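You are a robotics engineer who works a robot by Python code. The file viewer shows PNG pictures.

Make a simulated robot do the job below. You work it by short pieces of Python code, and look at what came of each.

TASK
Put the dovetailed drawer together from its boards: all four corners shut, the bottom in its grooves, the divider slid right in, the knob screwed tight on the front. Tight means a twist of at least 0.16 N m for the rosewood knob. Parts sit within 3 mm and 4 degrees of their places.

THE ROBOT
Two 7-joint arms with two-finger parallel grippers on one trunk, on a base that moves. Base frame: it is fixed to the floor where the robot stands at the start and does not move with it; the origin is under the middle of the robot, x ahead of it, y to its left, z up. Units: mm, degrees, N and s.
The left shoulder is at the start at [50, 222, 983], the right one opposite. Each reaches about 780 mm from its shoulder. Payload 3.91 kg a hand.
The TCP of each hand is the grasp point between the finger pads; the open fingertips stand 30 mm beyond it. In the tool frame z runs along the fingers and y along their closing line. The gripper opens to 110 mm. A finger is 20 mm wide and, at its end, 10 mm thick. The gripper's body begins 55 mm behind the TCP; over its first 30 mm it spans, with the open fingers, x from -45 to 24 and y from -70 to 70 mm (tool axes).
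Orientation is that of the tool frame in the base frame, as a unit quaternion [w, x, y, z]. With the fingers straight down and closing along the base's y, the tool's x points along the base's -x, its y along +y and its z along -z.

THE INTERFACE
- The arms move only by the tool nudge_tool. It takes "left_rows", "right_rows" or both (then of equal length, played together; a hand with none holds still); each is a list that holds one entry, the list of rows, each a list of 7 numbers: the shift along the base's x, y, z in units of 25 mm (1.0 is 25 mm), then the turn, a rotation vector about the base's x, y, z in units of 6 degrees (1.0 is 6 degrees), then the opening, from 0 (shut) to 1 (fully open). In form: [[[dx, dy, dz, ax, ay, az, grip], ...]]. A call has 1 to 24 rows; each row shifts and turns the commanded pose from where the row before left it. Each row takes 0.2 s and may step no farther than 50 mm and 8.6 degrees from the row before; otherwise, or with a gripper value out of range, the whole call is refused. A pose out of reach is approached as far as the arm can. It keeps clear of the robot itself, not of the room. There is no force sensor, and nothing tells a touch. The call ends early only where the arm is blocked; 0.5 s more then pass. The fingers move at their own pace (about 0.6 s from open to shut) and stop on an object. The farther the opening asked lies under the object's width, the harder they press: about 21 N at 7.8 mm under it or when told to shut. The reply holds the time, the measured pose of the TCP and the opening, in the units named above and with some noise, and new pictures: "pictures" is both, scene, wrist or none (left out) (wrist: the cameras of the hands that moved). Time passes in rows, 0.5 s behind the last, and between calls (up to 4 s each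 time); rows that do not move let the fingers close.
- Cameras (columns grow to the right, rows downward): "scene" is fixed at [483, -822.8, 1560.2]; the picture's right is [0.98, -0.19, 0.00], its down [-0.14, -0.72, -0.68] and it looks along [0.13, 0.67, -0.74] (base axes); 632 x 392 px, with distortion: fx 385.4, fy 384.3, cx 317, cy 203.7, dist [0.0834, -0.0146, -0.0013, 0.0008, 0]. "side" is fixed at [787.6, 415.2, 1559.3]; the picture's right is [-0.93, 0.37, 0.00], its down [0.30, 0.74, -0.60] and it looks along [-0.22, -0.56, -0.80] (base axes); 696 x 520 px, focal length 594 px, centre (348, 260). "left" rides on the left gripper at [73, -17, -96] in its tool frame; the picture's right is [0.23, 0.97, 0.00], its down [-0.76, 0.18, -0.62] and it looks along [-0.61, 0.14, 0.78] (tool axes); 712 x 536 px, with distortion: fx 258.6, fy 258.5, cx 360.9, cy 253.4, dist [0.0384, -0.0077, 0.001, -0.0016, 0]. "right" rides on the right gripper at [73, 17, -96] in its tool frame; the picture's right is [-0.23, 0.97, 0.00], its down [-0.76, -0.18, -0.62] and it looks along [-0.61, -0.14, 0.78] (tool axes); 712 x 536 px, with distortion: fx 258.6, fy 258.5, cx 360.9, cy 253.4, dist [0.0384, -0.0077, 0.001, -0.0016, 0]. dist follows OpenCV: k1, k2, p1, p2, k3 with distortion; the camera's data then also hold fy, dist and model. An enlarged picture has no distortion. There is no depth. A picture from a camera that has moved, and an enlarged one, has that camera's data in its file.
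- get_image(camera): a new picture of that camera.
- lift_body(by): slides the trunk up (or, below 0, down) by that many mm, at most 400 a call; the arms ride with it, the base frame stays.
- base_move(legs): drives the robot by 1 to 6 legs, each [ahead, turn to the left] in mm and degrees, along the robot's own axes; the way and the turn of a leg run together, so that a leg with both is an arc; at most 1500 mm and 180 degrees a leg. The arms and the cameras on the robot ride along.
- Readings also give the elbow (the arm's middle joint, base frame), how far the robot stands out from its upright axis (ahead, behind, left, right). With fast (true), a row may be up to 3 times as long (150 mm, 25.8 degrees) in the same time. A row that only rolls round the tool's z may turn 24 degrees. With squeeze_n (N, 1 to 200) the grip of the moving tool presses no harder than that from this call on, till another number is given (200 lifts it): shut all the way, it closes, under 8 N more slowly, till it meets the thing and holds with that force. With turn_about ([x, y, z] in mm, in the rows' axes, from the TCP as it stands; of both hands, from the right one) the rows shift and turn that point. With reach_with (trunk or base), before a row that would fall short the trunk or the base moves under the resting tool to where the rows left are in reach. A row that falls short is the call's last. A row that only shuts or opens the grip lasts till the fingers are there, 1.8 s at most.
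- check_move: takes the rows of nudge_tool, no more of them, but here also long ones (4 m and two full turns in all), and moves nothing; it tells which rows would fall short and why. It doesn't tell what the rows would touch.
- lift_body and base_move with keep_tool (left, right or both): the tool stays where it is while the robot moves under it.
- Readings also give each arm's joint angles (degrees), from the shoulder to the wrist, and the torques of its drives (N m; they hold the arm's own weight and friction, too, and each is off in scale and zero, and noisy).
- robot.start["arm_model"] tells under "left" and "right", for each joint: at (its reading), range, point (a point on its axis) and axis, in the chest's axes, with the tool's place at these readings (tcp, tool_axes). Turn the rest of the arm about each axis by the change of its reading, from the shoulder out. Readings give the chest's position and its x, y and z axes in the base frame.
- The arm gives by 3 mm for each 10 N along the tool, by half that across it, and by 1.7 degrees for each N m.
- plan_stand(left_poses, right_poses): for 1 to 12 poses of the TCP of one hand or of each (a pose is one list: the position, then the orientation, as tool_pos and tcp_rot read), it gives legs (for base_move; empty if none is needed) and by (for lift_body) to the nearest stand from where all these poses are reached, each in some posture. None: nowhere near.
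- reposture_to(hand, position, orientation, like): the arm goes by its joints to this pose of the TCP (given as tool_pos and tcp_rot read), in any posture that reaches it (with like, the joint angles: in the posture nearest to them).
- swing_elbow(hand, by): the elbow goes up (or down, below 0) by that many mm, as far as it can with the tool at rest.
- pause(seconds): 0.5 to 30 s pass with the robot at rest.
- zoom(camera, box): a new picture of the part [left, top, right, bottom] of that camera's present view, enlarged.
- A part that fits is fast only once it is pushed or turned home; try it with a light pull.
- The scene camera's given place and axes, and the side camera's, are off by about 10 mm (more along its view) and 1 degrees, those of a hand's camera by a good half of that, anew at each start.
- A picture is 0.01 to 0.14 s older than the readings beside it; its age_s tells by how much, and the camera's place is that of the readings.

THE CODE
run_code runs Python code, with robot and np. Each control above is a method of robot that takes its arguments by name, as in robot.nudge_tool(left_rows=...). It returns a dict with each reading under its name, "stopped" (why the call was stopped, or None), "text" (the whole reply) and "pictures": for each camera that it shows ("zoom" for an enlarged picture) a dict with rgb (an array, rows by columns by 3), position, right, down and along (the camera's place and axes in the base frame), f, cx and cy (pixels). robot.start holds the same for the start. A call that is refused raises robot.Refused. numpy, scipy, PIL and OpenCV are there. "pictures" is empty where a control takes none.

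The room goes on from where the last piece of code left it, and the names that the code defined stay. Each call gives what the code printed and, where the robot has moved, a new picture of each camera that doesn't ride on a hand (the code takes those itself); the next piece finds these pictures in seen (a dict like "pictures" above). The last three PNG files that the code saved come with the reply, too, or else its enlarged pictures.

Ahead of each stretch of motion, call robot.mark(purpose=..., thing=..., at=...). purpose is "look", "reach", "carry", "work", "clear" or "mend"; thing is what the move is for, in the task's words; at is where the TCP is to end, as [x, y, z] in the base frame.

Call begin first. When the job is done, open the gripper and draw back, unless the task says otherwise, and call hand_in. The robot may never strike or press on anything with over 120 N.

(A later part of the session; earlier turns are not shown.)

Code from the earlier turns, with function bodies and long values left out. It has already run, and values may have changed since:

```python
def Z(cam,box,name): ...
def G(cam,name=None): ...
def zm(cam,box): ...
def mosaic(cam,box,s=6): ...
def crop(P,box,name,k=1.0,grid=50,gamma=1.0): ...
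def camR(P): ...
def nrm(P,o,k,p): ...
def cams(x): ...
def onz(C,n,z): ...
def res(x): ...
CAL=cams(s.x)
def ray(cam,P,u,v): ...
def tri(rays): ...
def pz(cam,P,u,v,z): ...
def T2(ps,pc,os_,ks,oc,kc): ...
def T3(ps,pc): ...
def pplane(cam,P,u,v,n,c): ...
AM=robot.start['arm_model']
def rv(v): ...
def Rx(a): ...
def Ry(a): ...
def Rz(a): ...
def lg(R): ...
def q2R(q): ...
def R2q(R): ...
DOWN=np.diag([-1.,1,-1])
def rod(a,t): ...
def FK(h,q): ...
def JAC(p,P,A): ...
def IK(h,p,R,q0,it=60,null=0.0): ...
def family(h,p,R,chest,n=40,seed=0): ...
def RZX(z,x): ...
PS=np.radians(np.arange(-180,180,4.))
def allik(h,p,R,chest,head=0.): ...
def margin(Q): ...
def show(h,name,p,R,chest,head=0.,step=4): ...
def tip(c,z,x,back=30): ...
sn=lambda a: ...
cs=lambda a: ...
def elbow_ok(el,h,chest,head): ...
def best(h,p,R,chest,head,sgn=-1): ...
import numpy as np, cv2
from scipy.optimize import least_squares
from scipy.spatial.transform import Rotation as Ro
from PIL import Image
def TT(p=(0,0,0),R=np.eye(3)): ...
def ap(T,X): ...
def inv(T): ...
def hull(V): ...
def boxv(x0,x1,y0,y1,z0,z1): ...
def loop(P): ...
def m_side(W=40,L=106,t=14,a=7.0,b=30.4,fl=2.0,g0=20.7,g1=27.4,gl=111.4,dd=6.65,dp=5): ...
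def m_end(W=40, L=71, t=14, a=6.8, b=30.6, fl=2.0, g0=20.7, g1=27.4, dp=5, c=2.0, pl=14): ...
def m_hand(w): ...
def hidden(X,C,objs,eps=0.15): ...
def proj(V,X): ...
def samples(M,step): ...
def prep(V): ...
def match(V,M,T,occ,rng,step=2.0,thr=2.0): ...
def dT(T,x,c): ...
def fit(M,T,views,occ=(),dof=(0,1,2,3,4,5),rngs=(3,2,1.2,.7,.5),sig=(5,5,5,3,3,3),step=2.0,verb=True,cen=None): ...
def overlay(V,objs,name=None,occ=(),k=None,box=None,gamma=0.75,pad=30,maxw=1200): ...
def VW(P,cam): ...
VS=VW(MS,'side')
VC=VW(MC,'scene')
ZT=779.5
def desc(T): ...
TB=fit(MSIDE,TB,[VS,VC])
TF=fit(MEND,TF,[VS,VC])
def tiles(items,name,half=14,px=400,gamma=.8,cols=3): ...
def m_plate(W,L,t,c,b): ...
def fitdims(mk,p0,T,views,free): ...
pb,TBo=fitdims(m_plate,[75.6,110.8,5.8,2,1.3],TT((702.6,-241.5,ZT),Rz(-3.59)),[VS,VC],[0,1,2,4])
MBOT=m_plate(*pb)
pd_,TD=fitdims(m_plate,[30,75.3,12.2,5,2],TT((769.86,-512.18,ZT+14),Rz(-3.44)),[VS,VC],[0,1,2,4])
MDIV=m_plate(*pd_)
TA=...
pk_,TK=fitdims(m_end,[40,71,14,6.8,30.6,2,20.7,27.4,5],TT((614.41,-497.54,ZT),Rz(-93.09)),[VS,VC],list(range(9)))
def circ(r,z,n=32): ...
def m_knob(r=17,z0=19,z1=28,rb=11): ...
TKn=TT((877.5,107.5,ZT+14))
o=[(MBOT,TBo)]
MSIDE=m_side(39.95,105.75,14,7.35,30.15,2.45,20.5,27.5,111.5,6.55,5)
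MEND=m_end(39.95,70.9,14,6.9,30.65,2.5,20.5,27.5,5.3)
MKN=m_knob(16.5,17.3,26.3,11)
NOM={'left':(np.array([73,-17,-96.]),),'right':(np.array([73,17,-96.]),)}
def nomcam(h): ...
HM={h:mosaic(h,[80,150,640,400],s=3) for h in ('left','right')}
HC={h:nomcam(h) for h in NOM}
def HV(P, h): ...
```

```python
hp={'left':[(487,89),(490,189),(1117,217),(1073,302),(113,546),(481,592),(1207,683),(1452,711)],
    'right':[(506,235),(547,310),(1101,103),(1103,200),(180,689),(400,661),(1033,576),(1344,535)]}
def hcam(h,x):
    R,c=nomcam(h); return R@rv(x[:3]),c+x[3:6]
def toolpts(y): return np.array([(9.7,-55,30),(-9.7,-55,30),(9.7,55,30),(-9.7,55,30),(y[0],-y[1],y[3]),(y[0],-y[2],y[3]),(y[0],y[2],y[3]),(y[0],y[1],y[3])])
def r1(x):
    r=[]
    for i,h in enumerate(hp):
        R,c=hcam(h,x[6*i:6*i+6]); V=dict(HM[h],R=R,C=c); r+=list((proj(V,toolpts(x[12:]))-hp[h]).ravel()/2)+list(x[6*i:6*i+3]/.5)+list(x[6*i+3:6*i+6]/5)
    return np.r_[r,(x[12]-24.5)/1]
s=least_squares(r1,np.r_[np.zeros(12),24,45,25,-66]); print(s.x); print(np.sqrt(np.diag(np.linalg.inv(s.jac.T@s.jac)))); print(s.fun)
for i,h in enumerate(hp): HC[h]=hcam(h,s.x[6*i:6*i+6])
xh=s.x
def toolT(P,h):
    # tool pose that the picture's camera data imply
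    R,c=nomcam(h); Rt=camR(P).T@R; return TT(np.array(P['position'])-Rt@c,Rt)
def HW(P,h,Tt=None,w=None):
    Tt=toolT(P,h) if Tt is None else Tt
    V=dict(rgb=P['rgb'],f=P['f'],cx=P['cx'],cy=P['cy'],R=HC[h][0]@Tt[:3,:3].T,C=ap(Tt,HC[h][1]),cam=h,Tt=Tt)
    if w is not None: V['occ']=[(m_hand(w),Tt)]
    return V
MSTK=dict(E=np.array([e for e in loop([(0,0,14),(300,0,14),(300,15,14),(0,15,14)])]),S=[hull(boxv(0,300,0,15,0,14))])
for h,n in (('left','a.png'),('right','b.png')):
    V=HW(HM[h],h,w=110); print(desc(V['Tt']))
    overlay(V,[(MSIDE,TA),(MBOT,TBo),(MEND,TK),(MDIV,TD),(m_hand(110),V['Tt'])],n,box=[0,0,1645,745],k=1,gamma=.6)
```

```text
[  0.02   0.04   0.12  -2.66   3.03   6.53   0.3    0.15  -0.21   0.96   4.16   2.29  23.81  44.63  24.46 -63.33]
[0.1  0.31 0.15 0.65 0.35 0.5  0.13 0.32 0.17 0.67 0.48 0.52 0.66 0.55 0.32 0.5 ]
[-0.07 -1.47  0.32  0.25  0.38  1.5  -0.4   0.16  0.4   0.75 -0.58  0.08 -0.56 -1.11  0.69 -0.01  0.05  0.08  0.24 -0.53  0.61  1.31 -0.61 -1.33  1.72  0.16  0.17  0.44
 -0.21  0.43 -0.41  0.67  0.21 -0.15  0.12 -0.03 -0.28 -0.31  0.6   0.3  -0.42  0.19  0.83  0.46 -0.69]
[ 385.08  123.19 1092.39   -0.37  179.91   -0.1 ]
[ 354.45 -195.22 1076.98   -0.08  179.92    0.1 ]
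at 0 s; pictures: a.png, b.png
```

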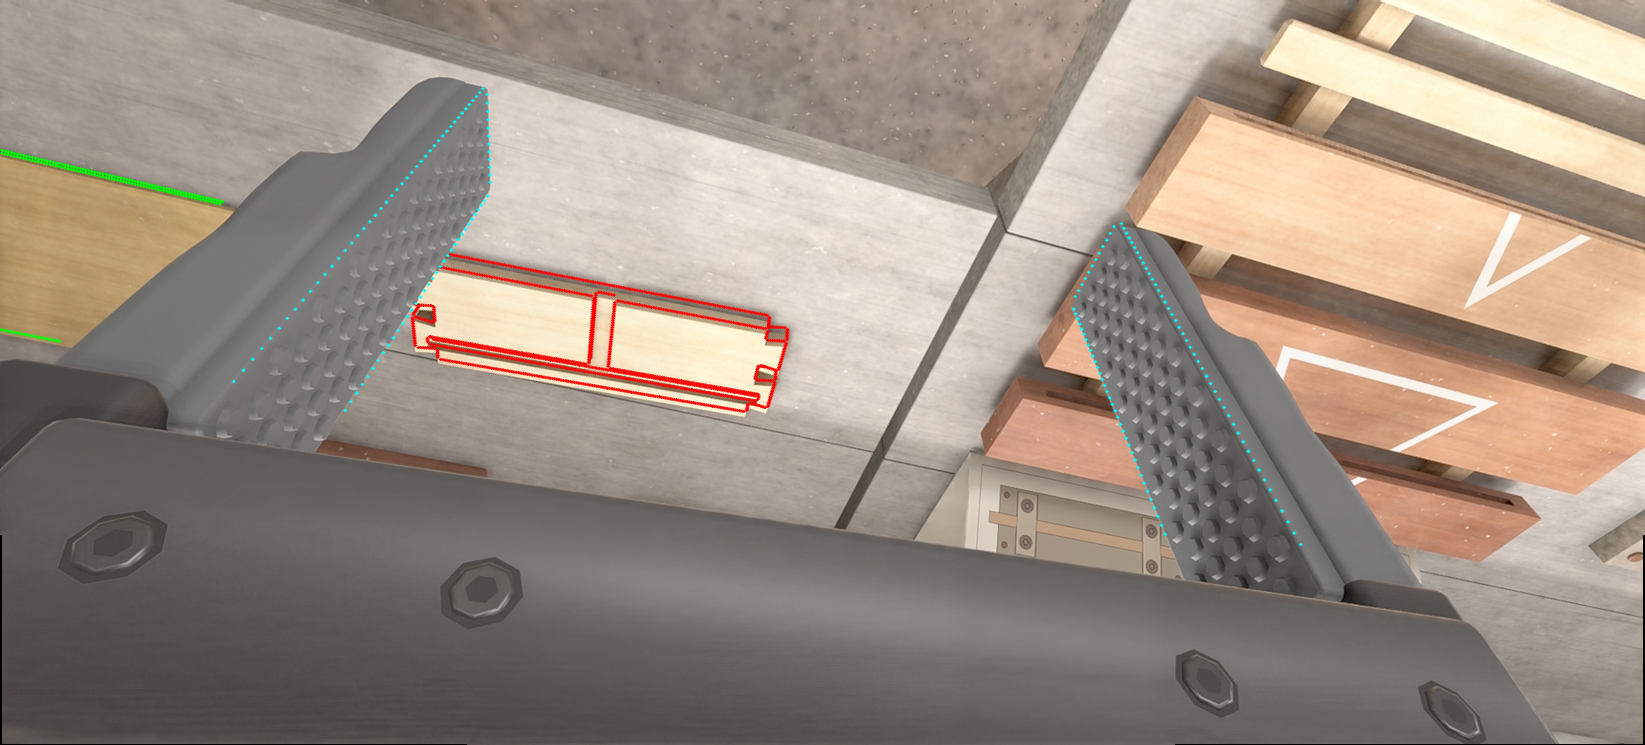

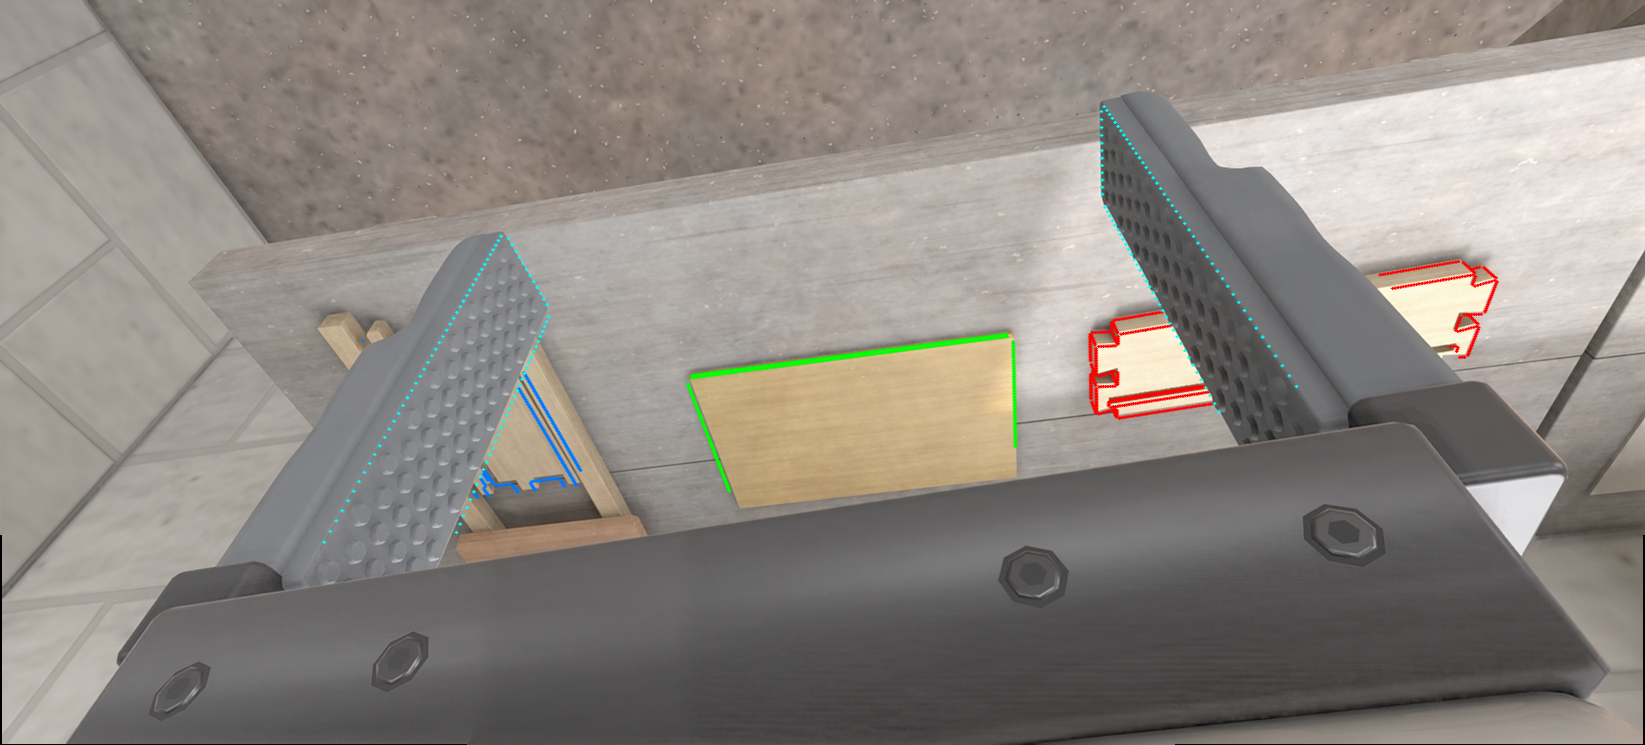

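```python
from scipy.spatial.transform import Slerp
ST=dict(robot.start); CMD={h:TT(robot.start['pictures'][h]['position']*0+ap(TT(np.array([0.1,-0.2,982.])),AM[h]['tcp']),DOWN) for h in ('left','right')}; GR={'left':110.,'right':110.}
LOG=[]
def upd(r,show=True):
    ST.update({k:v for k,v in r.items() if k!='pictures'}); LOG.append(({k:v for k,v in r.items() if k!='pictures'},{h:CMD[h].copy() for h in CMD}))
    if r.get('stopped'): print('STOPPED',r['stopped']); print(r['text'])
def meas(h): return TT(ST[h+'_tool_pos'],q2R(ST[h+'_tcp_rot']))
def dif(A,B): return np.r_[A[:3,3]-B[:3,3],lg(A[:3,:3]@B[:3,:3].T)].round(2)
def stat(hs=('left','right')):
    print('t',ST['t'],'chest',ST['chest position'],ST['robot x, y, heading'])
    for h in hs: print(h,ST[h+'_tool_pos'],'meas-cmd',dif(meas(h),CMD[h]),'w',ST[h+'_grip_width'],'\n   q',ST[h+'_joint angles'],'el',ST[h+'_elbow'],'\n   tq',ST[h+'_joint torques'])
def path(T0,g0,wps,v=42,w=8.0,smooth=1.0):
    """wps: (T, grip mm or None[, mm per row[, deg per row]]) -> list of (T,grip) per row"""
    Ts=[T0];gs=[g0];ts=[0.]
    for wp in wps:
        T=wp[0]; g=gs[-1] if len(wp)<2 or wp[1] is None else wp[1]; vv=wp[2] if len(wp)>2 and wp[2] else v; ww=wp[3] if len(wp)>3 else w
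        d=dif(T,Ts[-1]); ts.append(ts[-1]+max(np.linalg.norm(d[:3])/vv,np.linalg.norm(d[3:])/ww,0.05)); Ts.append(T); gs.append(g)
    ts=np.array(ts); P=np.array([T[:3,3] for T in Ts]); sl=Slerp(ts,Ro.from_matrix([T[:3,:3] for T in Ts]))
    tot=ts[-1]+2*smooth*0.75; n=max(1,int(np.ceil(tot))); k=np.linspace(-smooth,smooth,9); wt=1.05-np.abs(np.linspace(-1,1,9)); wt/=wt.sum(); out=[]
    for i in range(1,n+1):
        t=np.clip(i*tot/n-smooth*0.75+k,0,ts[-1])
        out.append((TT([np.interp(t,ts,P[:,j])@wt for j in range(3)],sl(t).mean(wt).as_matrix()),float(np.interp(t,ts,gs)@wt)))
    out[-1]=(Ts[-1],gs[-1]); return out
def torows(T0,pl):
    rows=[]
    for T,g in pl:
        rows.append([*map(float,(T[:3,3]-T0[:3,3])/25),*map(float,lg(T[:3,:3]@T0[:3,:3].T)/6),float(np.clip(g/110,0,1))]); T0=T
    return rows
def P_(h,wps,**k): return path(CMD[h],GR[h],wps,**k)
def hold(pl,n,g=None): return pl+[(pl[-1][0],pl[-1][1] if g is None else g)]*n
def run(left=None,right=None,**kw):
    pls={h:p for h,p in (('left',left),('right',right)) if p}; n=max(len(p) for p in pls.values())
    pls={h:hold(p,n-len(p)) for h,p in pls.items()}; nc=int(np.ceil(n/24)); b=np.linspace(0,n,nc+1).round().astype(int)
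    for i in range(nc):
        r=robot.nudge_tool(**{h+'_rows':[torows(CMD[h],p[b[i]:b[i+1]])] for h,p in pls.items()},pictures='none',**kw)
        for h,p in pls.items(): CMD[h],GR[h]=p[b[i+1]-1][0].copy(),p[b[i+1]-1][1]
        upd(r)
        if r.get('stopped') or any(np.linalg.norm(dif(meas(h),CMD[h])[:3])>12 for h in pls): print('!! off',r['text']); return False
    return True
def chk(h,pl,T0=None):
    idx=np.unique(np.linspace(0,len(pl)-1,min(24,len(pl))).round().astype(int))
    print('check',h,len(pl),'rows:',robot.check_move(**{h+'_rows':[torows(CMD[h] if T0 is None else T0,[pl[i] for i in idx])]})['text'])
def mark(p,t,T): robot.mark(purpose=p,thing=t,at=[round(float(a),1) for a in (T[:3,3] if np.ndim(T)==2 else T)])
def tipT(c,z,x,back=30): p,R=tip(c,z,x,back); return TT(p,R)
def sh(T,d): T=T.copy(); T[:3,3]+=np.array(d,float); return T
# room model, in the bench's frame
TTB=TT((476.03,-627.42,0),Rz(-3.4))
ROOM={'table':(dict(S=[hull(boxv(0,446,0,897.3,ZT-40,ZT))]),TTB),'wall':(dict(S=[hull(boxv(449,600,-800,2000,0,2000))]),TTB),
'sill':(dict(S=[hull(boxv(388,600,248,2000,1000,1031))]),TTB),'bench2':(dict(S=[hull(boxv(-210,446,908,2000,ZT-45,ZT)),hull(boxv(-200,170,955,1250,ZT,ZT+42)),hull(boxv(170,400,955,1300,ZT,1100))]),TTB),
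'stick1':(dict(S=[hull(boxv(0,301,0,15,0,14))]),TT((523.6,-449.6,ZT),Rz(-3.4))),'stick2':(dict(S=[hull(boxv(0,301,0,15,0,14))]),TT((516.9,-559.4,ZT),Rz(-3.4))),
'block':(dict(S=[hull(boxv(-25,25,-30,30,0,14))]),TT((877.5,107.5,ZT),Rz(-3.3)))}
OB={'A':[MSIDE,TA],'B':[MSIDE,TB],'front':[MEND,TF],'back':[MEND,TK],'bottom':[MBOT,TBo],'div':[MDIV,TD],'knob':[MKN,TKn]}
def boxpts(x0,x1,y0,y1,z0,z1,s=6):
    g=[np.linspace(a,b,max(2,int(abs(b-a)/s)+1)) for a,b in ((x0,x1),(y0,y1),(z0,z1))]; G=np.stack(np.meshgrid(*g,indexing='ij'),-1)
    m=np.ones(G.shape[:3],bool); m[1:-1,1:-1,1:-1]=False; return G[m]
def handpts(h,w):
    a=np.arange(16)*np.pi/8; d={}
    d['fing']=np.vstack([np.vstack([boxpts(-10,10,s*w/2,s*(w/2+10),10,30,4),boxpts(-10.5,10.5,s*w/2,s*(w/2+15),-45,10)]) for s in (1,-1)])
    d['body']=np.vstack([boxpts(-28,28,-57,57,-105,-55,10),boxpts(-47,-24,-18,18,-96,-60,10)]+[boxpts(-15,15,s*w/2,s*(w/2+16),-72,-43,10) for s in (1,-1)])
    d['cam']=boxpts(55,90,*(NOM[h][0][1]+np.array([-20,20])),-120,-82,12)
    sp=np.random.default_rng(0).normal(size=(200,3)); sp=sp/np.linalg.norm(sp,axis=1)[:,None]*58+[0,0,-190]
    d['wrist']=np.vstack([np.c_[45*np.cos(a),45*np.sin(a),np.full(16,z)] for z in (-110,-130,-150)]+[sp]); return d
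def sdist(X,M,T):
    x=ap(inv(T),X); return min((x@H[:,:3].T+H[:,3]).max(1).min() for H in M['S'])
def clear(h,pl,held=None,skip=(),lim=25,T0=None,extra={}):
    T0=CMD[h] if T0 is None else T0; best={}; g0=pl[0][1]
    obs={**ROOM,**OB,**extra}
    for i,(T1,g) in enumerate(pl):
        for f in (.5,1):
            T=TT(T0[:3,3]*(1-f)+T1[:3,3]*f,rv(lg(T1[:3,:3]@T0[:3,:3].T)*f)@T0[:3,:3])
            d=handpts(h,g if held is None else held[2])
            if held is not None: d['held']=ap(held[1],samples(OB[held[0]][0],5)[0])
            for k,X in d.items():
                Xw=ap(T,X)
                for n,(M,To) in obs.items():
                    if n in skip or (held is not None and n==held[0]): continue
                    s=sdist(Xw,M,To)
                    if s<lim and s<best.get((k,n),(1e9,))[0]: best[(k,n)]=(round(float(s),1),i)
        T0=T1
    print('clear',h,len(pl),sorted(best.items(),key=lambda a:a[1]))
TKs=TK@TT((0,70.9+4+10,0))
print('drag start',TKs[:3,3])
mark('reach','back board',[TKs[0,3],TKs[1,3],ZT+33])
r=robot.lift_body(by=170); upd(r); print(r['text'])
r=robot.base_move(legs=[[270,0]]); upd(r); print(r['text'])
```

```text
drag start [ 699.15 -502.12  779.5 ]
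t: 2.7
left_tool_pos: [384.4, 122.3, 1264.1]
left_tcp_rot: [0.0, -0.001, 1.0, 0.0]
left_grip_width: 110.0
left_joint angles: [128.0, 28.7, -84.0, 84.3, -56.4, 115.2, -114.7]
left_joint torques: [10.56, -1.22, 4.45, -3.68, 0.08, 0.07, -0.1]
left_elbow: [259.3, 347.4, 1318.6]
right_tool_pos: [354.0, -195.6, 1247.5]
right_tcp_rot: [0.0, 0.0, 1.0, 0.0]
right_grip_width: 110.1
right_joint angles: [131.2, 43.9, -87.2, 97.2, -53.8, 115.4, -117.5]
right_joint torques: [10.89, -2.42, 4.37, -2.7, 0.07, -0.01, 0.11]
right_elbow: [219.9, -413.2, 1302.3]
trunk travel left (down, up): [-395.0, 87.0]
robot x, y, heading: [1.0, 3.2, -0.0]
stands out: [430.0, 293.0, 412.0, 477.0]
chest position: [0.2, 0.4, 1151.3]
chest axes: [[1.0, 0.0, -0.0001], [0.0, 1.0, 0.0], [0.0001, 0.0, 1.0]]
t: 4.9
left_tool_pos: [656.7, 122.9, 1263.5]
left_tcp_rot: [0.0, -0.001, 1.0, 0.0]
left_grip_width: 110.0
left_joint angles: [128.0, 28.6, -84.0, 84.2, -56.4, 115.3, -114.7]
left_joint torques: [10.14, -0.41, 4.24, -3.61, 0.04, 0.01, -0.07]
left_elbow: [533.3, 349.8, 1319.1]
right_tool_pos: [625.9, -193.2, 1247.9]
right_tcp_rot: [0.0, -0.001, 1.0, 0.0]
right_grip_width: 110.1
right_joint angles: [131.2, 43.8, -87.2, 97.1, -53.8, 115.4, -117.5]
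right_joint torques: [10.56, -1.41, 4.2, -2.43, 0.05, -0.03, 0.13]
right_elbow: [492.9, -414.2, 1302.7]
trunk travel left (down, up): [-394.0, 89.0]
robot x, y, heading: [275.8, -1.8, 0.1]
stands out: [430.0, 293.0, 412.0, 477.0]
chest position: [272.2, 0.2, 1152.9]
chest axes: [[1.0, 0.0015, -0.0003], [-0.0015, 1.0, 0.0], [0.0003, 0.0, 1.0]]
at 5 s; pictures: scene, side
```

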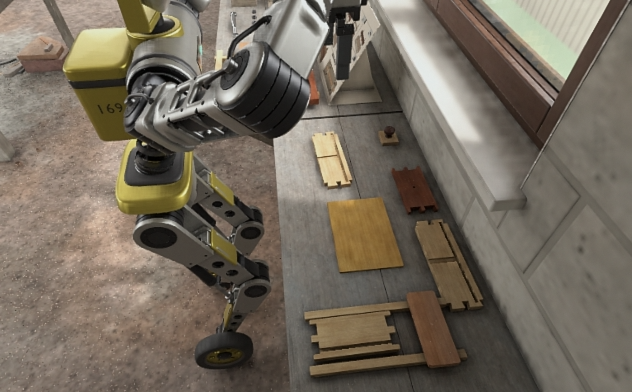

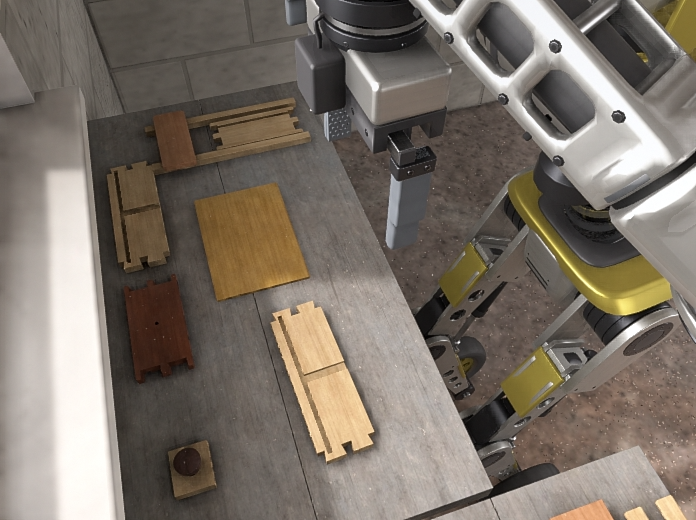

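```python
for h in CMD:
    p,R,_,_=FK(h,ST[h+'_joint angles']); Rc=np.array(ST['chest axes']).T
    print(Rc@p+ST['chest position'],ST[h+'_tool_pos'],desc(toolT(G(h),h)))
CMD['left']=TT((656.9,122.3,1263.0),Rz(-.05)@DOWN); CMD['right']=TT((625.6,-194.5,1247.4),Rz(-.05)@DOWN)
ey=TK[:3,1]; ex=TK[:3,0]   # back's length (toward +x) and width (toward the groove)
c0=TK[:3,3].copy()
Td0=tipT(c0+ey*85+[0,0,3.5],[0,0,-1],ey); Td1=sh(Td0,-ey*(4.1+108))
TK1=sh(TK,-ey*108)
tl=12
Tpk=tipT(TK1[:3,3]-ey*0.5+[0,0,2+10*sn(tl)],-ey*sn(tl)+np.array([0,0,-cs(tl)]),ey)
# places in the drawer's frame
PK=TT((0,119.75,84.9),Rx(90)); PF=TT((0,-119.75,84.9),Rx(-90))
print((TA@PK).round(2))
GK=inv(TK1)@Tpk; Tpl=TA@PK@GK; print(desc(Tpl),Tpl[:3,:3])
p1=P_('right',[(sh(Td0,(0,0,70)),28),(sh(Td0,(0,0,22)),28,25)])
chk('right',p1); clear('right',p1)
allp=P_('right',[(sh(Td0,(0,0,70)),28),(Td0,28),(Td1,28),(sh(Td1,(5,0,30)),60),(sh(Tpk,(0,0,30)),96),(Tpk,96),(sh(Tpk,(0,0,100)),),(sh(Tpl,(0,-100,80)),),(sh(Tpl,(0,0,40)),),(Tpl,)])
chk('right',allp)
ch=np.array(ST['chest position'])
for n,T in (('d0',Td0),('d1',Td1),('pk',Tpk),('pl',Tpl)): show('right',n,T[:3,3],T[:3,:3],ch)
```

```text
[ 656.49  122.83 1264.49] [656.7, 122.9, 1263.5] [ 657.81  122.95 1261.62    0.42 -179.93   -0.01]
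[ 625.95 -194.14 1248.52] [625.9, -193.2, 1247.9] [ 626.34 -195.46 1246.59   -0.17  180.      0.1 ]
[[  1.     0.    -0.01 681.91]
 [ -0.01   0.    -1.   163.77]
 [  0.     1.     0.   864.4 ]
 [  0.     0.     0.     1.  ]]
[681.62 130.35 870.14 -78.43 -77.76 -63.51] [[ 0.    1.    0.01]
 [ 0.21 -0.01  0.98]
 [ 0.98  0.   -0.21]]
check right 26 rows: right hand would fall short: row 7, 8, 9, 10, 11, 12, 13, 14, 15, 16, 17, 18, 19, 20, 21, 22, 23, 24 (row 7: joint 6, 7 at its end (1 is at the shoulder); short by 30.0 mm and 11.0 degrees; another posture of the arm reaches the last pose; with reach_with the robot looks for a place from which the rows are in reach)
clear right 26 [(('fing', 'back'), (11.5, 25)), (('fing', 'stick1'), (18.0, 25))]
check right 53 rows: right hand would fall short: row 4, 5, 6, 7, 8, 9, 10, 11, 12, 13, 14, 15, 16, 17, 18, 19, 20 (row 4: joint 6, 7 at its end (1 is at the shoulder); short by 31.0 mm and 12.0 degrees; another posture of the arm reaches the last pose; with reach_with the robot looks for a place from which the rows are in reach)
d0 wrist [ 699. -502. 1003.]
    + [  26   30   19   74 -163  108  -23] [ 450 -375  931] m 1
    + [ 73  71 -96  74 -89  67   6] [ 434 -496 1116] m 48
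    + [105  19 146  74  44  42 -60] [ 595 -328 1209] m 1
    - [  30   21   30   74    1 -110  147] [ 474 -339  925] m 5
    - [ 89   4 120  74 -99 -61 107] [ 618 -261 1140] m 27
    - [ 105   19  146   74 -136  -42  120] [ 595 -328 1209] m 1
d1 wrist [ 587. -496. 1003.]
    + [   1   29   32   99 -154  115  -21] [ 346 -377  899] m 0
    + [ -27   77    8   99 -105   74   11] [ 312 -513 1088] m 39
    + [117  26 146  99  52  26 -84] [ 565 -361 1257] m 1
    - [   1   29   32   99   26 -115  159] [ 346 -377  899] m 0
    - [ 93   3 122  99 -87 -58  81] [ 619 -253 1156] m 25
    - [ 117   26  146   99 -128  -26   96] [ 565 -361 1257] m 1
pk wrist [ 552. -494.  999.]
    + [ 34  -3  70 105 132 114 -82] [ 494 -226  909] m 1
    + [  91    3  122  105   84   56 -100] [ 618 -256 1148] m 25
    + [121  32 146 105  18  22 -59] [ 542 -388 1267] m 1
    - [  34   -3   70  105  -48 -114   98] [ 494 -226  909] m 1
    - [ 91   3 122 105 -96 -56  80] [ 618 -256 1148] m 25
    - [ 121   32  146  105 -162  -22  121] [ 542 -388 1267] m 1
pl wrist [680. -55. 910.]
    + [  16   -7  -24   84 -108   68  -73] [ 420 -176  875] m 16
    + [ 55  20 -89  84 -29  22 -98] [ 558 -305  990] m 43
    + [  92    0 -147   84   83   45 -169] [ 620 -212 1145] m 0
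    - [ 16  -7 -24  84  72 -68 107] [ 420 -176  875] m 16
    - [ 44  18 -74  84 123 -29 100] [ 528 -298  951] m 41
    - [  92    0 -147   84  -97  -45   11] [ 620 -212 1145] m 0
at 5 s; pictures: scene, side
```

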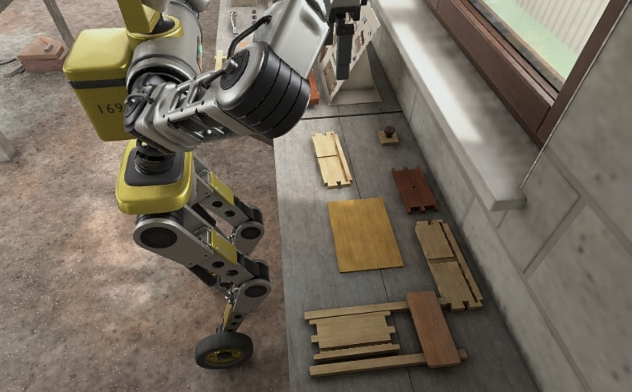

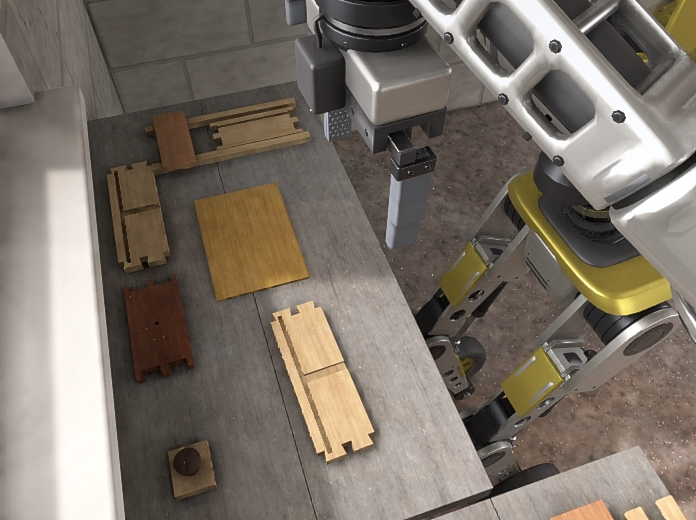

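```python
def mid(A,B,f=.5,rot=None):
    r=lg(B[:3,:3]@A[:3,:3].T) if rot is None else np.array(rot,float)
    return TT(A[:3,3]*(1-f)+B[:3,3]*f,rv(r*f)@A[:3,:3])
Th=sh(Td0,(0,0,60)); Tm=mid(CMD['right'],Th,.5,[0,0,-183])
p1=P_('right',[(Tm,70),(Th,28),(sh(Td0,(0,0,20)),28,25)],w=8.3)
chk('right',p1); clear('right',p1)
allp=P_('right',[(Tm,),(Th,28),(Td0,28),(Td1,28),(sh(Td1,(5,0,30)),60),(sh(Tpk,(0,0,30)),96),(Tpk,96),(sh(Tpk,(0,0,100)),),(sh(Tpl,(0,-100,80)),),(sh(Tpl,(0,0,40)),),(Tpl,)])
chk('right',allp)
Q,el,W=allik('right',Tpk[:3,3],Tpk[:3,:3],ch)
for k in range(len(PS)):
    if margin(Q[0,0,k])>-10 or margin(Q[1,0,k])>-10: print(Q[0,0,k].round(),Q[1,0,k,:3].round(),el[k].round())
```

```text
check right 26 rows: every row is in reach
clear right 26 [(('fing', 'back'), (9.5, 25)), (('fing', 'stick1'), (18.0, 25)), (('fing', 'table'), (23.5, 25))]
check right 53 rows: every row is in reach
[-157.   83.  120.  105.  -90.   64.   13.] [ 23.  97. -60.] [ 324. -520. 1174.]
[-131.   84.   96.  105.  -92.   68.   13.] [ 49.  96. -84.] [ 315. -520. 1162.]
[-102.   84.   70.  105.  -95.   71.   12.] [  78.   96. -110.] [ 307. -520. 1149.]
[-80.  82.  51. 105. -97.  74.  12.] [ 100.   98. -129.] [ 299. -519. 1136.]
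[-66.  80.  39. 105. -99.  77.  12.] [ 114.  100. -141.] [ 292. -517. 1122.]
[ -57.   77.   33.  105. -102.   80.   11.] [ 123.  103. -147.] [ 285. -515. 1109.]
[ -50.   75.   29.  105. -104.   83.   10.] [ 130.  105. -151.] [ 280. -511. 1095.]
[ -45.   72.   27.  105. -106.   87.    9.] [ 135.  108. -153.] [ 275. -508. 1081.]
[ -41.   69.   25.  105. -108.   90.    8.] [ 139.  111. -155.] [ 271. -503. 1066.]
[ -37.   66.   25.  105. -111.   93.    7.] [ 143.  114. -155.] [ 268. -498. 1052.]
[ -34.   63.   24.  105. -113.   96.    6.] [ 146.  117. -156.] [ 266. -492. 1038.]
[ -32.   60.   24.  105. -116.   99.    5.] [ 148.  120. -156.] [ 264. -485. 1025.]
[ -29.   58.   25.  105. -118.  101.    3.] [ 151.  122. -155.] [ 264. -478. 1011.]
[ -27.   55.   25.  105. -121.  104.    2.] [ 153.  125. -155.] [ 264. -470.  998.]
[ -25.   52.   26.  105. -124.  107.   -0.] [ 155.  128. -154.] [ 265. -462.  985.]
[ -22.   49.   27.  105. -127.  110.   -2.] [ 158.  131. -153.] [ 267. -453.  972.]
[ -20.   46.   28.  105. -130.  112.   -4.] [ 160.  134. -152.] [ 270. -444.  960.]
[ -18.   44.   29.  105. -133.  115.   -7.] [ 162.  136. -151.] [ 274. -434.  949.]
[ -16.   41.   30.  105. -137.  117.   -9.] [ 164.  139. -150.] [ 278. -424.  938.]
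[ -14.   38.   31.  105. -141.  119.  -12.] [ 166.  142. -149.] [ 284. -414.  928.]
[ -12.   36.   32.  105. -144.  121.  -15.] [ 168.  144. -148.] [ 290. -404.  918.]
[ -10.   33.   34.  105. -148.  123.  -18.] [ 170.  147. -146.] [ 296. -393.  910.]
[  -8.   30.   35.  105. -153.  124.  -21.] [ 172.  150. -145.] [ 304. -382.  902.]
[ 20.   4.  57. 105. 151. 124. -68.] [-160.  176. -123.] [ 433. -260.  879.]
[ 23.   2.  60. 105. 147. 122. -71.] [-157.  178. -120.] [ 445. -252.  883.]
[ 25.   1.  62. 105. 143. 120. -74.] [-155.  179. -118.] [ 458. -245.  888.]
[ 28.  -0.  65. 105. 139. 118. -77.] [-152. -180. -115.] [ 470. -238.  894.]
[ 31.  -2.  67. 105. 135. 116. -80.] [-149. -178. -113.] [ 482. -231.  901.]
[ 34.  -3.  70. 105. 132. 114. -82.] [-146. -177. -110.] [ 494. -226.  909.]
[ 37.  -4.  72. 105. 129. 111. -84.] [-143. -176. -108.] [ 506. -221.  918.]
[ 40.  -5.  75. 105. 126. 108. -86.] [-140. -175. -105.] [ 517. -217.  927.]
[ 43.  -5.  78. 105. 123. 106. -88.] [-137. -175. -102.] [ 528. -213.  937.]
[ 46.  -6.  81. 105. 120. 103. -90.] [-134. -174.  -99.] [ 539. -210.  948.]
[ 49.  -6.  84. 105. 117. 100. -92.] [-131. -174.  -96.] [ 549. -208.  960.]
[ 52.  -7.  86. 105. 115.  97. -93.] [-128. -173.  -94.] [ 558. -207.  971.]
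[ 55.  -7.  89. 105. 112.  94. -94.] [-125. -173.  -91.] [ 568. -206.  984.]
[ 59.  -7.  92. 105. 110.  91. -96.] [-121. -173.  -88.] [ 576. -206.  997.]
[ 62.  -7.  95. 105. 107.  88. -97.] [-118. -173.  -85.] [ 584. -207. 1010.]
[ 65.  -6.  98. 105. 105.  85. -97.] [-115. -174.  -82.] [ 591. -209. 1024.]
[ 68.  -6. 101. 105. 103.  82. -98.] [-112. -174.  -79.] [ 597. -212. 1037.]
[ 71.  -5. 104. 105. 101.  79. -99.] [-109. -175.  -76.] [ 603. -215. 1051.]
[ 74.  -4. 106. 105.  98.  76. -99.] [-106. -176.  -74.] [ 607. -219. 1065.]
[  77.   -3.  109.  105.   96.   73. -100.] [-103. -177.  -71.] [ 611. -223. 1079.]
[  80.   -2.  112.  105.   94.   69. -100.] [-100. -178.  -68.] [ 614. -229. 1094.]
[  83.   -1.  114.  105.   91.   66. -100.] [ -97. -179.  -66.] [ 617. -235. 1108.]
[  86.    0.  117.  105.   89.   63. -100.] [-94. 180. -63.] [ 618. -241. 1121.]
[  88.    2.  119.  105.   87.   60. -100.] [-92. 178. -61.] [ 619. -249. 1135.]
[  91.    3.  122.  105.   84.   56. -100.] [-89. 177. -58.] [ 618. -256. 1148.]
[ 94.   5. 124. 105.  81.  53. -99.] [-86. 175. -56.] [ 617. -265. 1161.]
[ 96.   7. 126. 105.  79.  50. -99.] [-84. 173. -54.] [ 615. -273. 1174.]
[ 99.   9. 128. 105.  76.  47. -98.] [-81. 171. -52.] [ 612. -283. 1186.]
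[101.  11. 130. 105.  72.  44. -96.] [-79. 169. -50.] [ 609. -292. 1197.]
[104.  13. 132. 105.  69.  41. -95.] [-76. 167. -48.] [ 604. -302. 1208.]
[106.  15. 134. 105.  65.  38. -93.] [-74. 165. -46.] [ 599. -312. 1218.]
[108.  17. 136. 105.  61.  35. -90.] [-72. 163. -44.] [ 593. -323. 1227.]
[111.  19. 138. 105.  56.  32. -87.] [-69. 161. -42.] [ 586. -333. 1236.]
[113.  22. 140. 105.  50.  30. -84.] [-67. 158. -40.] [ 579. -344. 1244.]
[115.  24. 141. 105.  44.  27. -79.] [-65. 156. -39.] [ 570. -355. 1251.]
[117.  27. 143. 105.  36.  25. -73.] [-63. 153. -37.] [ 562. -366. 1257.]
[119.  29. 144. 105.  28.  24. -67.] [-61. 151. -36.] [ 552. -377. 1263.]
[121.  32. 146. 105.  18.  22. -59.] [-59. 148. -34.] [ 542. -388. 1267.]
[123.  34. 147. 105.   8.  22. -51.] [-57. 146. -33.] [ 532. -399. 1271.]
[125.  37. 148. 105.  -2.  21. -42.] [-55. 143. -32.] [ 521. -409. 1273.]
[127.  40. 150. 105. -13.  22. -33.] [-53. 140. -30.] [ 510. -420. 1275.]
[129.  42. 151. 105. -23.  23. -25.] [-51. 138. -29.] [ 498. -430. 1275.]
[132.  45. 152. 105. -32.  24. -18.] [-48. 135. -28.] [ 486. -439. 1275.]
[134.  48. 153. 105. -40.  26. -12.] [-46. 132. -27.] [ 474. -449. 1273.]
[136.  51. 154. 105. -46.  28.  -7.] [-44. 129. -26.] [ 462. -458. 1271.]
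[138.  53. 154. 105. -53.  31.  -2.] [-42. 127. -26.] [ 450. -466. 1267.]
[140.  56. 155. 105. -58.  33.   1.] [-40. 124. -25.] [ 437. -474. 1263.]
[143.  59. 155. 105. -63.  36.   4.] [-37. 121. -25.] [ 425. -482. 1258.]
[145.  62. 156. 105. -67.  39.   6.] [-35. 118. -24.] [ 412. -489. 1252.]
[148.  65. 156. 105. -70.  42.   8.] [-32. 115. -24.] [ 400. -495. 1245.]
[152.  68. 155. 105. -74.  45.   9.] [-28. 112. -25.] [ 388. -501. 1237.]
[155.  71. 154. 105. -77.  48.  11.] [-25. 109. -26.] [ 377. -505. 1228.]
[160.  73. 152. 105. -80.  51.  11.] [-20. 107. -28.] [ 365. -510. 1219.]
[166.  76. 149. 105. -83.  55.  12.] [-14. 104. -31.] [ 354. -513. 1209.]
[173.  79. 144. 105. -85.  58.  12.] [ -7. 101. -36.] [ 344. -516. 1198.]
[-175.   81.  135.  105.  -88.   61.   13.] [  5.  99. -45.] [ 334. -518. 1186.]
at 5 s; pictures: scene, side
```

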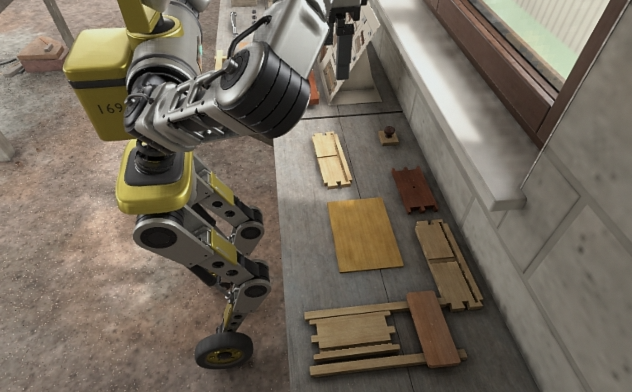

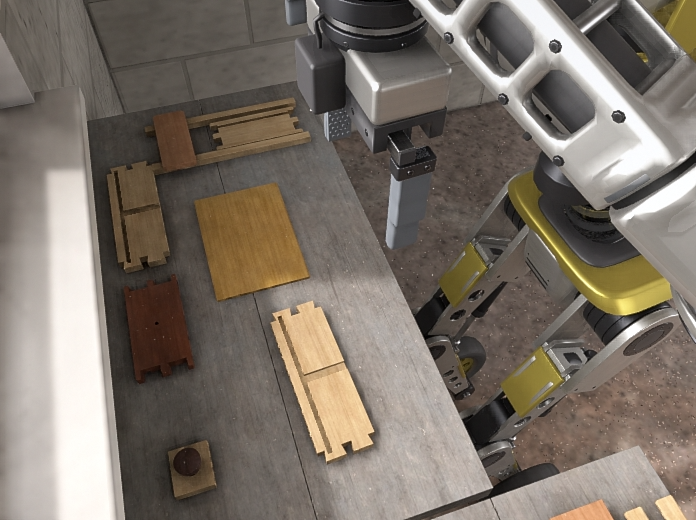

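```python
mark('reach','back board',Td0)
run(right=p1); stat(['right'])
SZ={'side':(696,520),'scene':(632,392),'left':(712,536),'right':(712,536)}
def fullview(cam,Tt=None):
    P=robot.start['pictures'][cam]
    if cam in CAL: return dict(f=P['f'],cx=P['cx'],cy=P['cy'],R=CAL[cam][0],C=CAL[cam][1],dist=P.get('dist'))
    Tt=meas(cam) if Tt is None else Tt
    return dict(f=P['f'],cx=P['cx'],cy=P['cy'],R=HC[cam][0]@Tt[:3,:3].T,C=ap(Tt,HC[cam][1]),dist=P.get('dist'))
def look(cam,X,pad=8,smax=6,w=None):
    """one enlarged picture that holds the points X"""
    V=fullview(cam); q=(np.atleast_2d(X)-V['C'])@V['R'].T; n=q[:,:2]/np.maximum(q[:,2:],5)
    if V['dist'] is not None:
        r2=np.minimum((n**2).sum(1,keepdims=True),3); n=n*(1+V['dist'][0]*r2+V['dist'][1]*r2**2)
    u=n*V['f']+[V['cx'],V['cy']]; W,H=SZ[cam]; u=np.clip(u,0,[W,H]); lo,hi=u.min(0)-pad,u.max(0)+pad; c=(lo+hi)/2
    s=max(1,min(smax,W/(hi-lo)[0],H/(hi-lo)[1])); hw=np.array([W,H])/s/2; c=np.clip(c,hw,np.array([W,H])-hw)
    P=zm(cam,np.r_[c-hw,c+hw].clip(0,[W,H,W,H]))
    if cam in CAL:
        V=VW(P,cam); V['occ']=[(m_hand(ST[h+'_grip_width']),meas(h)) for h in ('left','right')]; return V
    V=HW(P,cam,w=ST[cam+'_grip_width']); V['P']=P; return V
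def cor(n,T=None): M,T0=OB[n]; return ap(T0 if T is None else T,np.array(M['E']).reshape(-1,3))
def whole(V,objs,name,**k): return overlay(V,objs,name,box=[0,0,V['rgb'].shape[1],V['rgb'].shape[0]],k=k.pop('k',1.6),**k)
Tm_=meas('right'); H=(m_hand(ST['right_grip_width']),Tm_)
Vr=look('right',np.vstack([ap(Tm_,[(0,-50,30),(0,50,30)]),ap(TK,[(-60,40,14),(60,40,14)]),ap(TD,[(-30,-75,12),(30,75,12)])]))
V1=look('scene',ap(Tm_,[(0,0,-40),(0,0,50)]),pad=25); V2=look('side',ap(Tm_,[(0,0,-40),(0,0,50)]),pad=25)
objs=[(MEND,TK),(MDIV,TD),(MSIDE,TB)]
whole(Vr,objs+[(H[0],Vr['Tt'])],'a.png'); whole(V1,objs+[H],'b.png',k=2); whole(V2,objs+[H],'c.png');
print(dif(Vr['Tt'],CMD['right']))
```

```text
t 11.3 chest [273.8, 0.5, 1147.5] [276.3, -1.8, 0.1]
right [698.3, -503.9, 834.5] meas-cmd [-0.95 -1.77  1.5  -0.11  0.12  0.1 ] w 28.3 
   q [96.2, 70.5, -123.7, 76.2, -80.6, 63.6, 6.0] el [436.7, -496.2, 1149.2] 
   tq [10.58, -0.33, 4.77, -0.49, 0.0, -0.14, 0.15]
[-0.92 -0.69 -0.71  0.06  0.05  0.01]
at 11 s; pictures: scene, side, a.png, b.png, c.png
```

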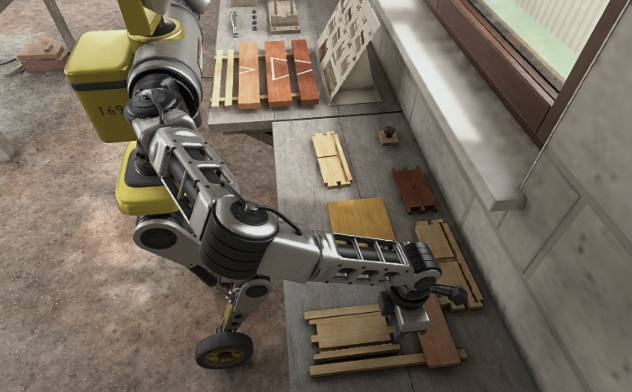

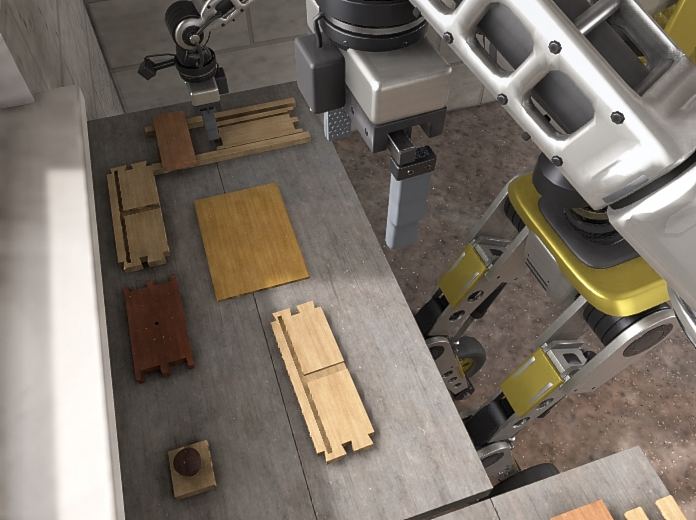

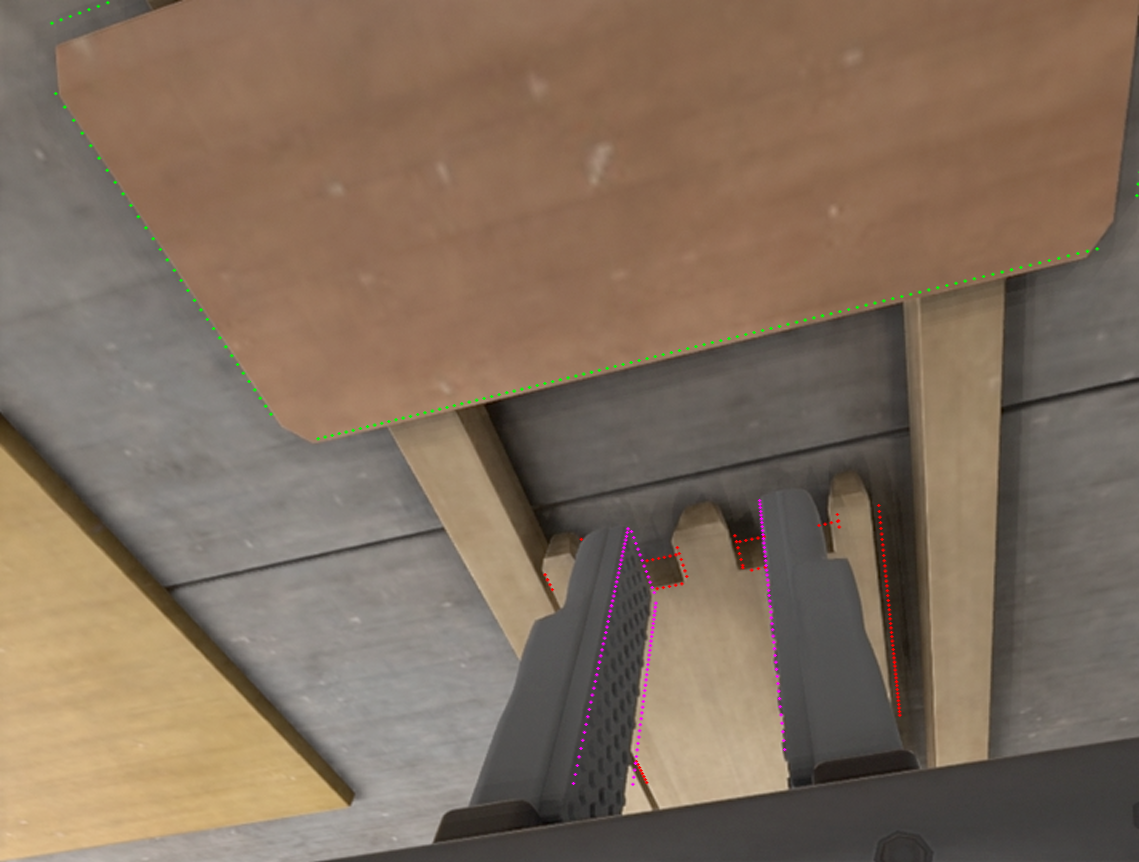

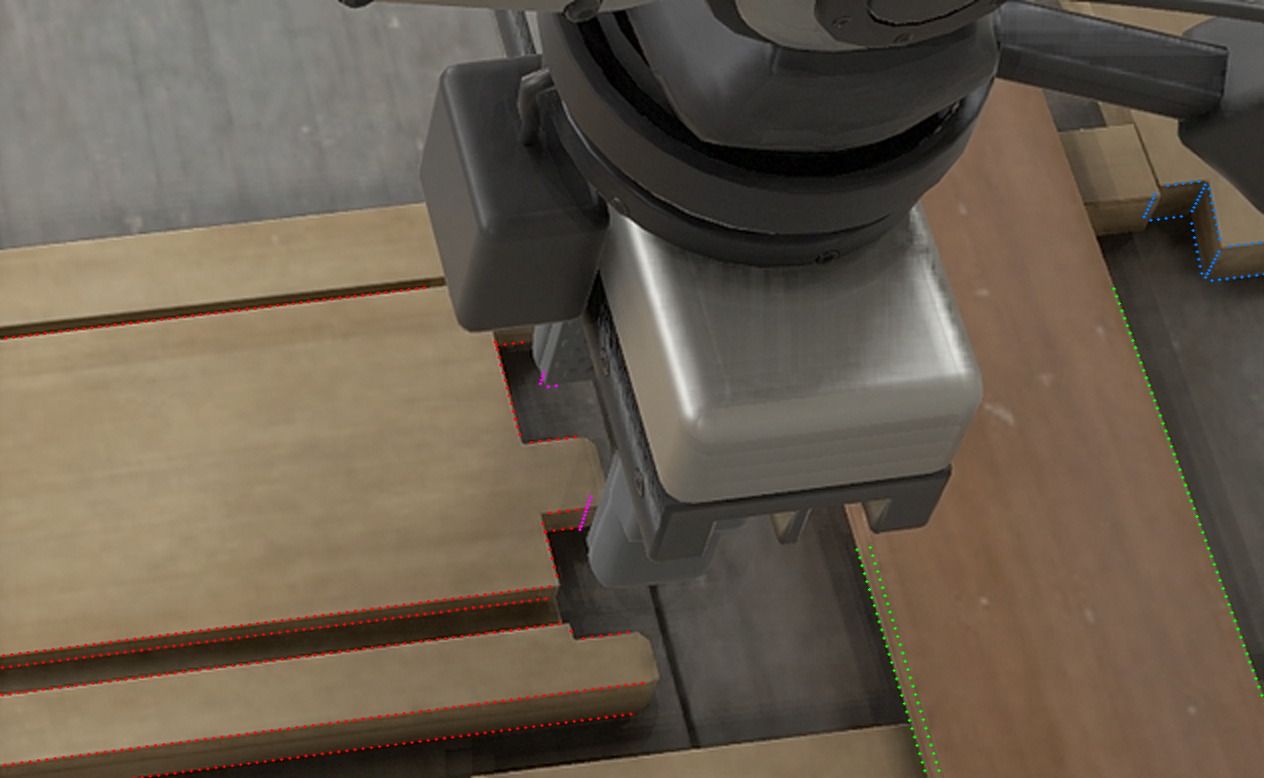

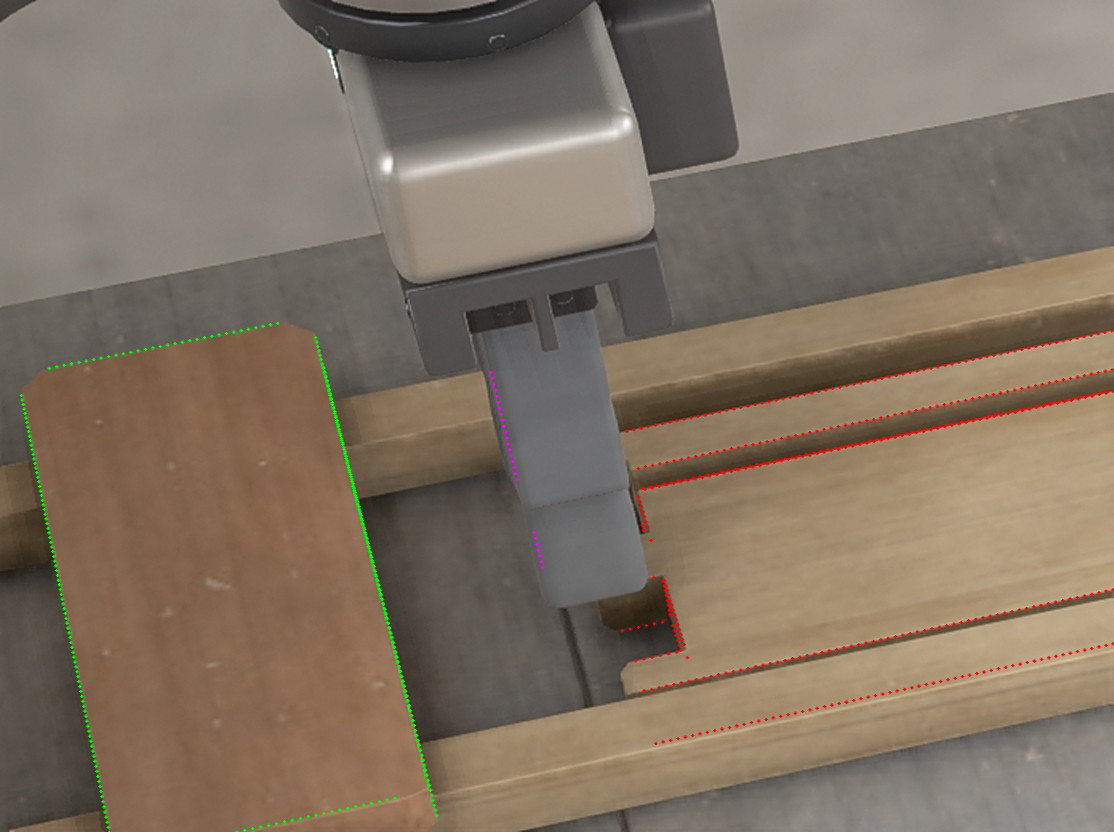

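```python
def merge(objs):
    return dict(E=np.concatenate([ap(T,M['E']) for M,T in objs if 'E' in M]),S=[np.c_[H[:,:3]@T[:3,:3].T,H[:,3]-H[:,:3]@T[:3,:3].T@T[:3,3]] for M,T in objs for H in M['S']])
def handfit(Vs,objs,rngs=(3,2,1.2,.7,.5),sig=(2,2,2,.3,.3,.3)):
    Tt=Vs[0]['Tt']; D=fit(merge(objs),TT(),Vs,cen=Tt[:3,3],rngs=rngs,sig=sig); return inv(D)@Tt
Vf=look('right',ap(Tm_,[(100,-150,50),(100,150,50),(-30,0,50)]))
Tw=handfit([Vr,Vf],[(MEND,TK),(MDIV,TD),(MBOT,TBo),(MSIDE,TB),(ROOM['stick1'][0],ROOM['stick1'][1]),ROOM['stick2']])
print('world-cmd',dif(Tw,CMD['right']),'world-pic',dif(Tw,Vr['Tt']),'world-meas',dif(Tw,Tm_))
Vf2=HW(Vf['P'],'right',Tw,28.3); whole(Vf2,[(MEND,TK),(MDIV,TD),(MBOT,TBo),(MSIDE,TB)],'a.png',occ=Vf2['occ'])
pts=ap(Tm_,[(-40,0,-230),(130,0,-150),(0,0,-50),(130,0,-80)])
V1=look('scene',pts,pad=12); V2=look('side',pts,pad=12)
CB=dict(E=np.array([((x,17,-200),(x,17,-60)) for x in (50,75,100,125)]+[((25,17,z),(125,17,z)) for z in (-75,-100,-125,-150,-175)]),S=[])
whole(V1,[(CB,Tm_)],'b.png',k=2,gamma=.5); whole(V2,[(CB,Tm_)],'c.png',gamma=.5);
```

```text
fit d [-1.53  1.71 -2.73 -0.05 -0.22 -0.01] n [(367, 383), (463, 465)] med 0.08 sd [0.07 0.08 0.15 0.05 0.06 0.03]
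world-cmd [ 0.61 -2.4   2.01  0.11  0.28  0.03] world-pic [ 1.54 -1.71  2.72  0.05  0.22  0.01] world-meas [ 1.56 -0.63  0.51  0.22  0.16 -0.08]
at 11 s; pictures: a.png, b.png, c.png
```

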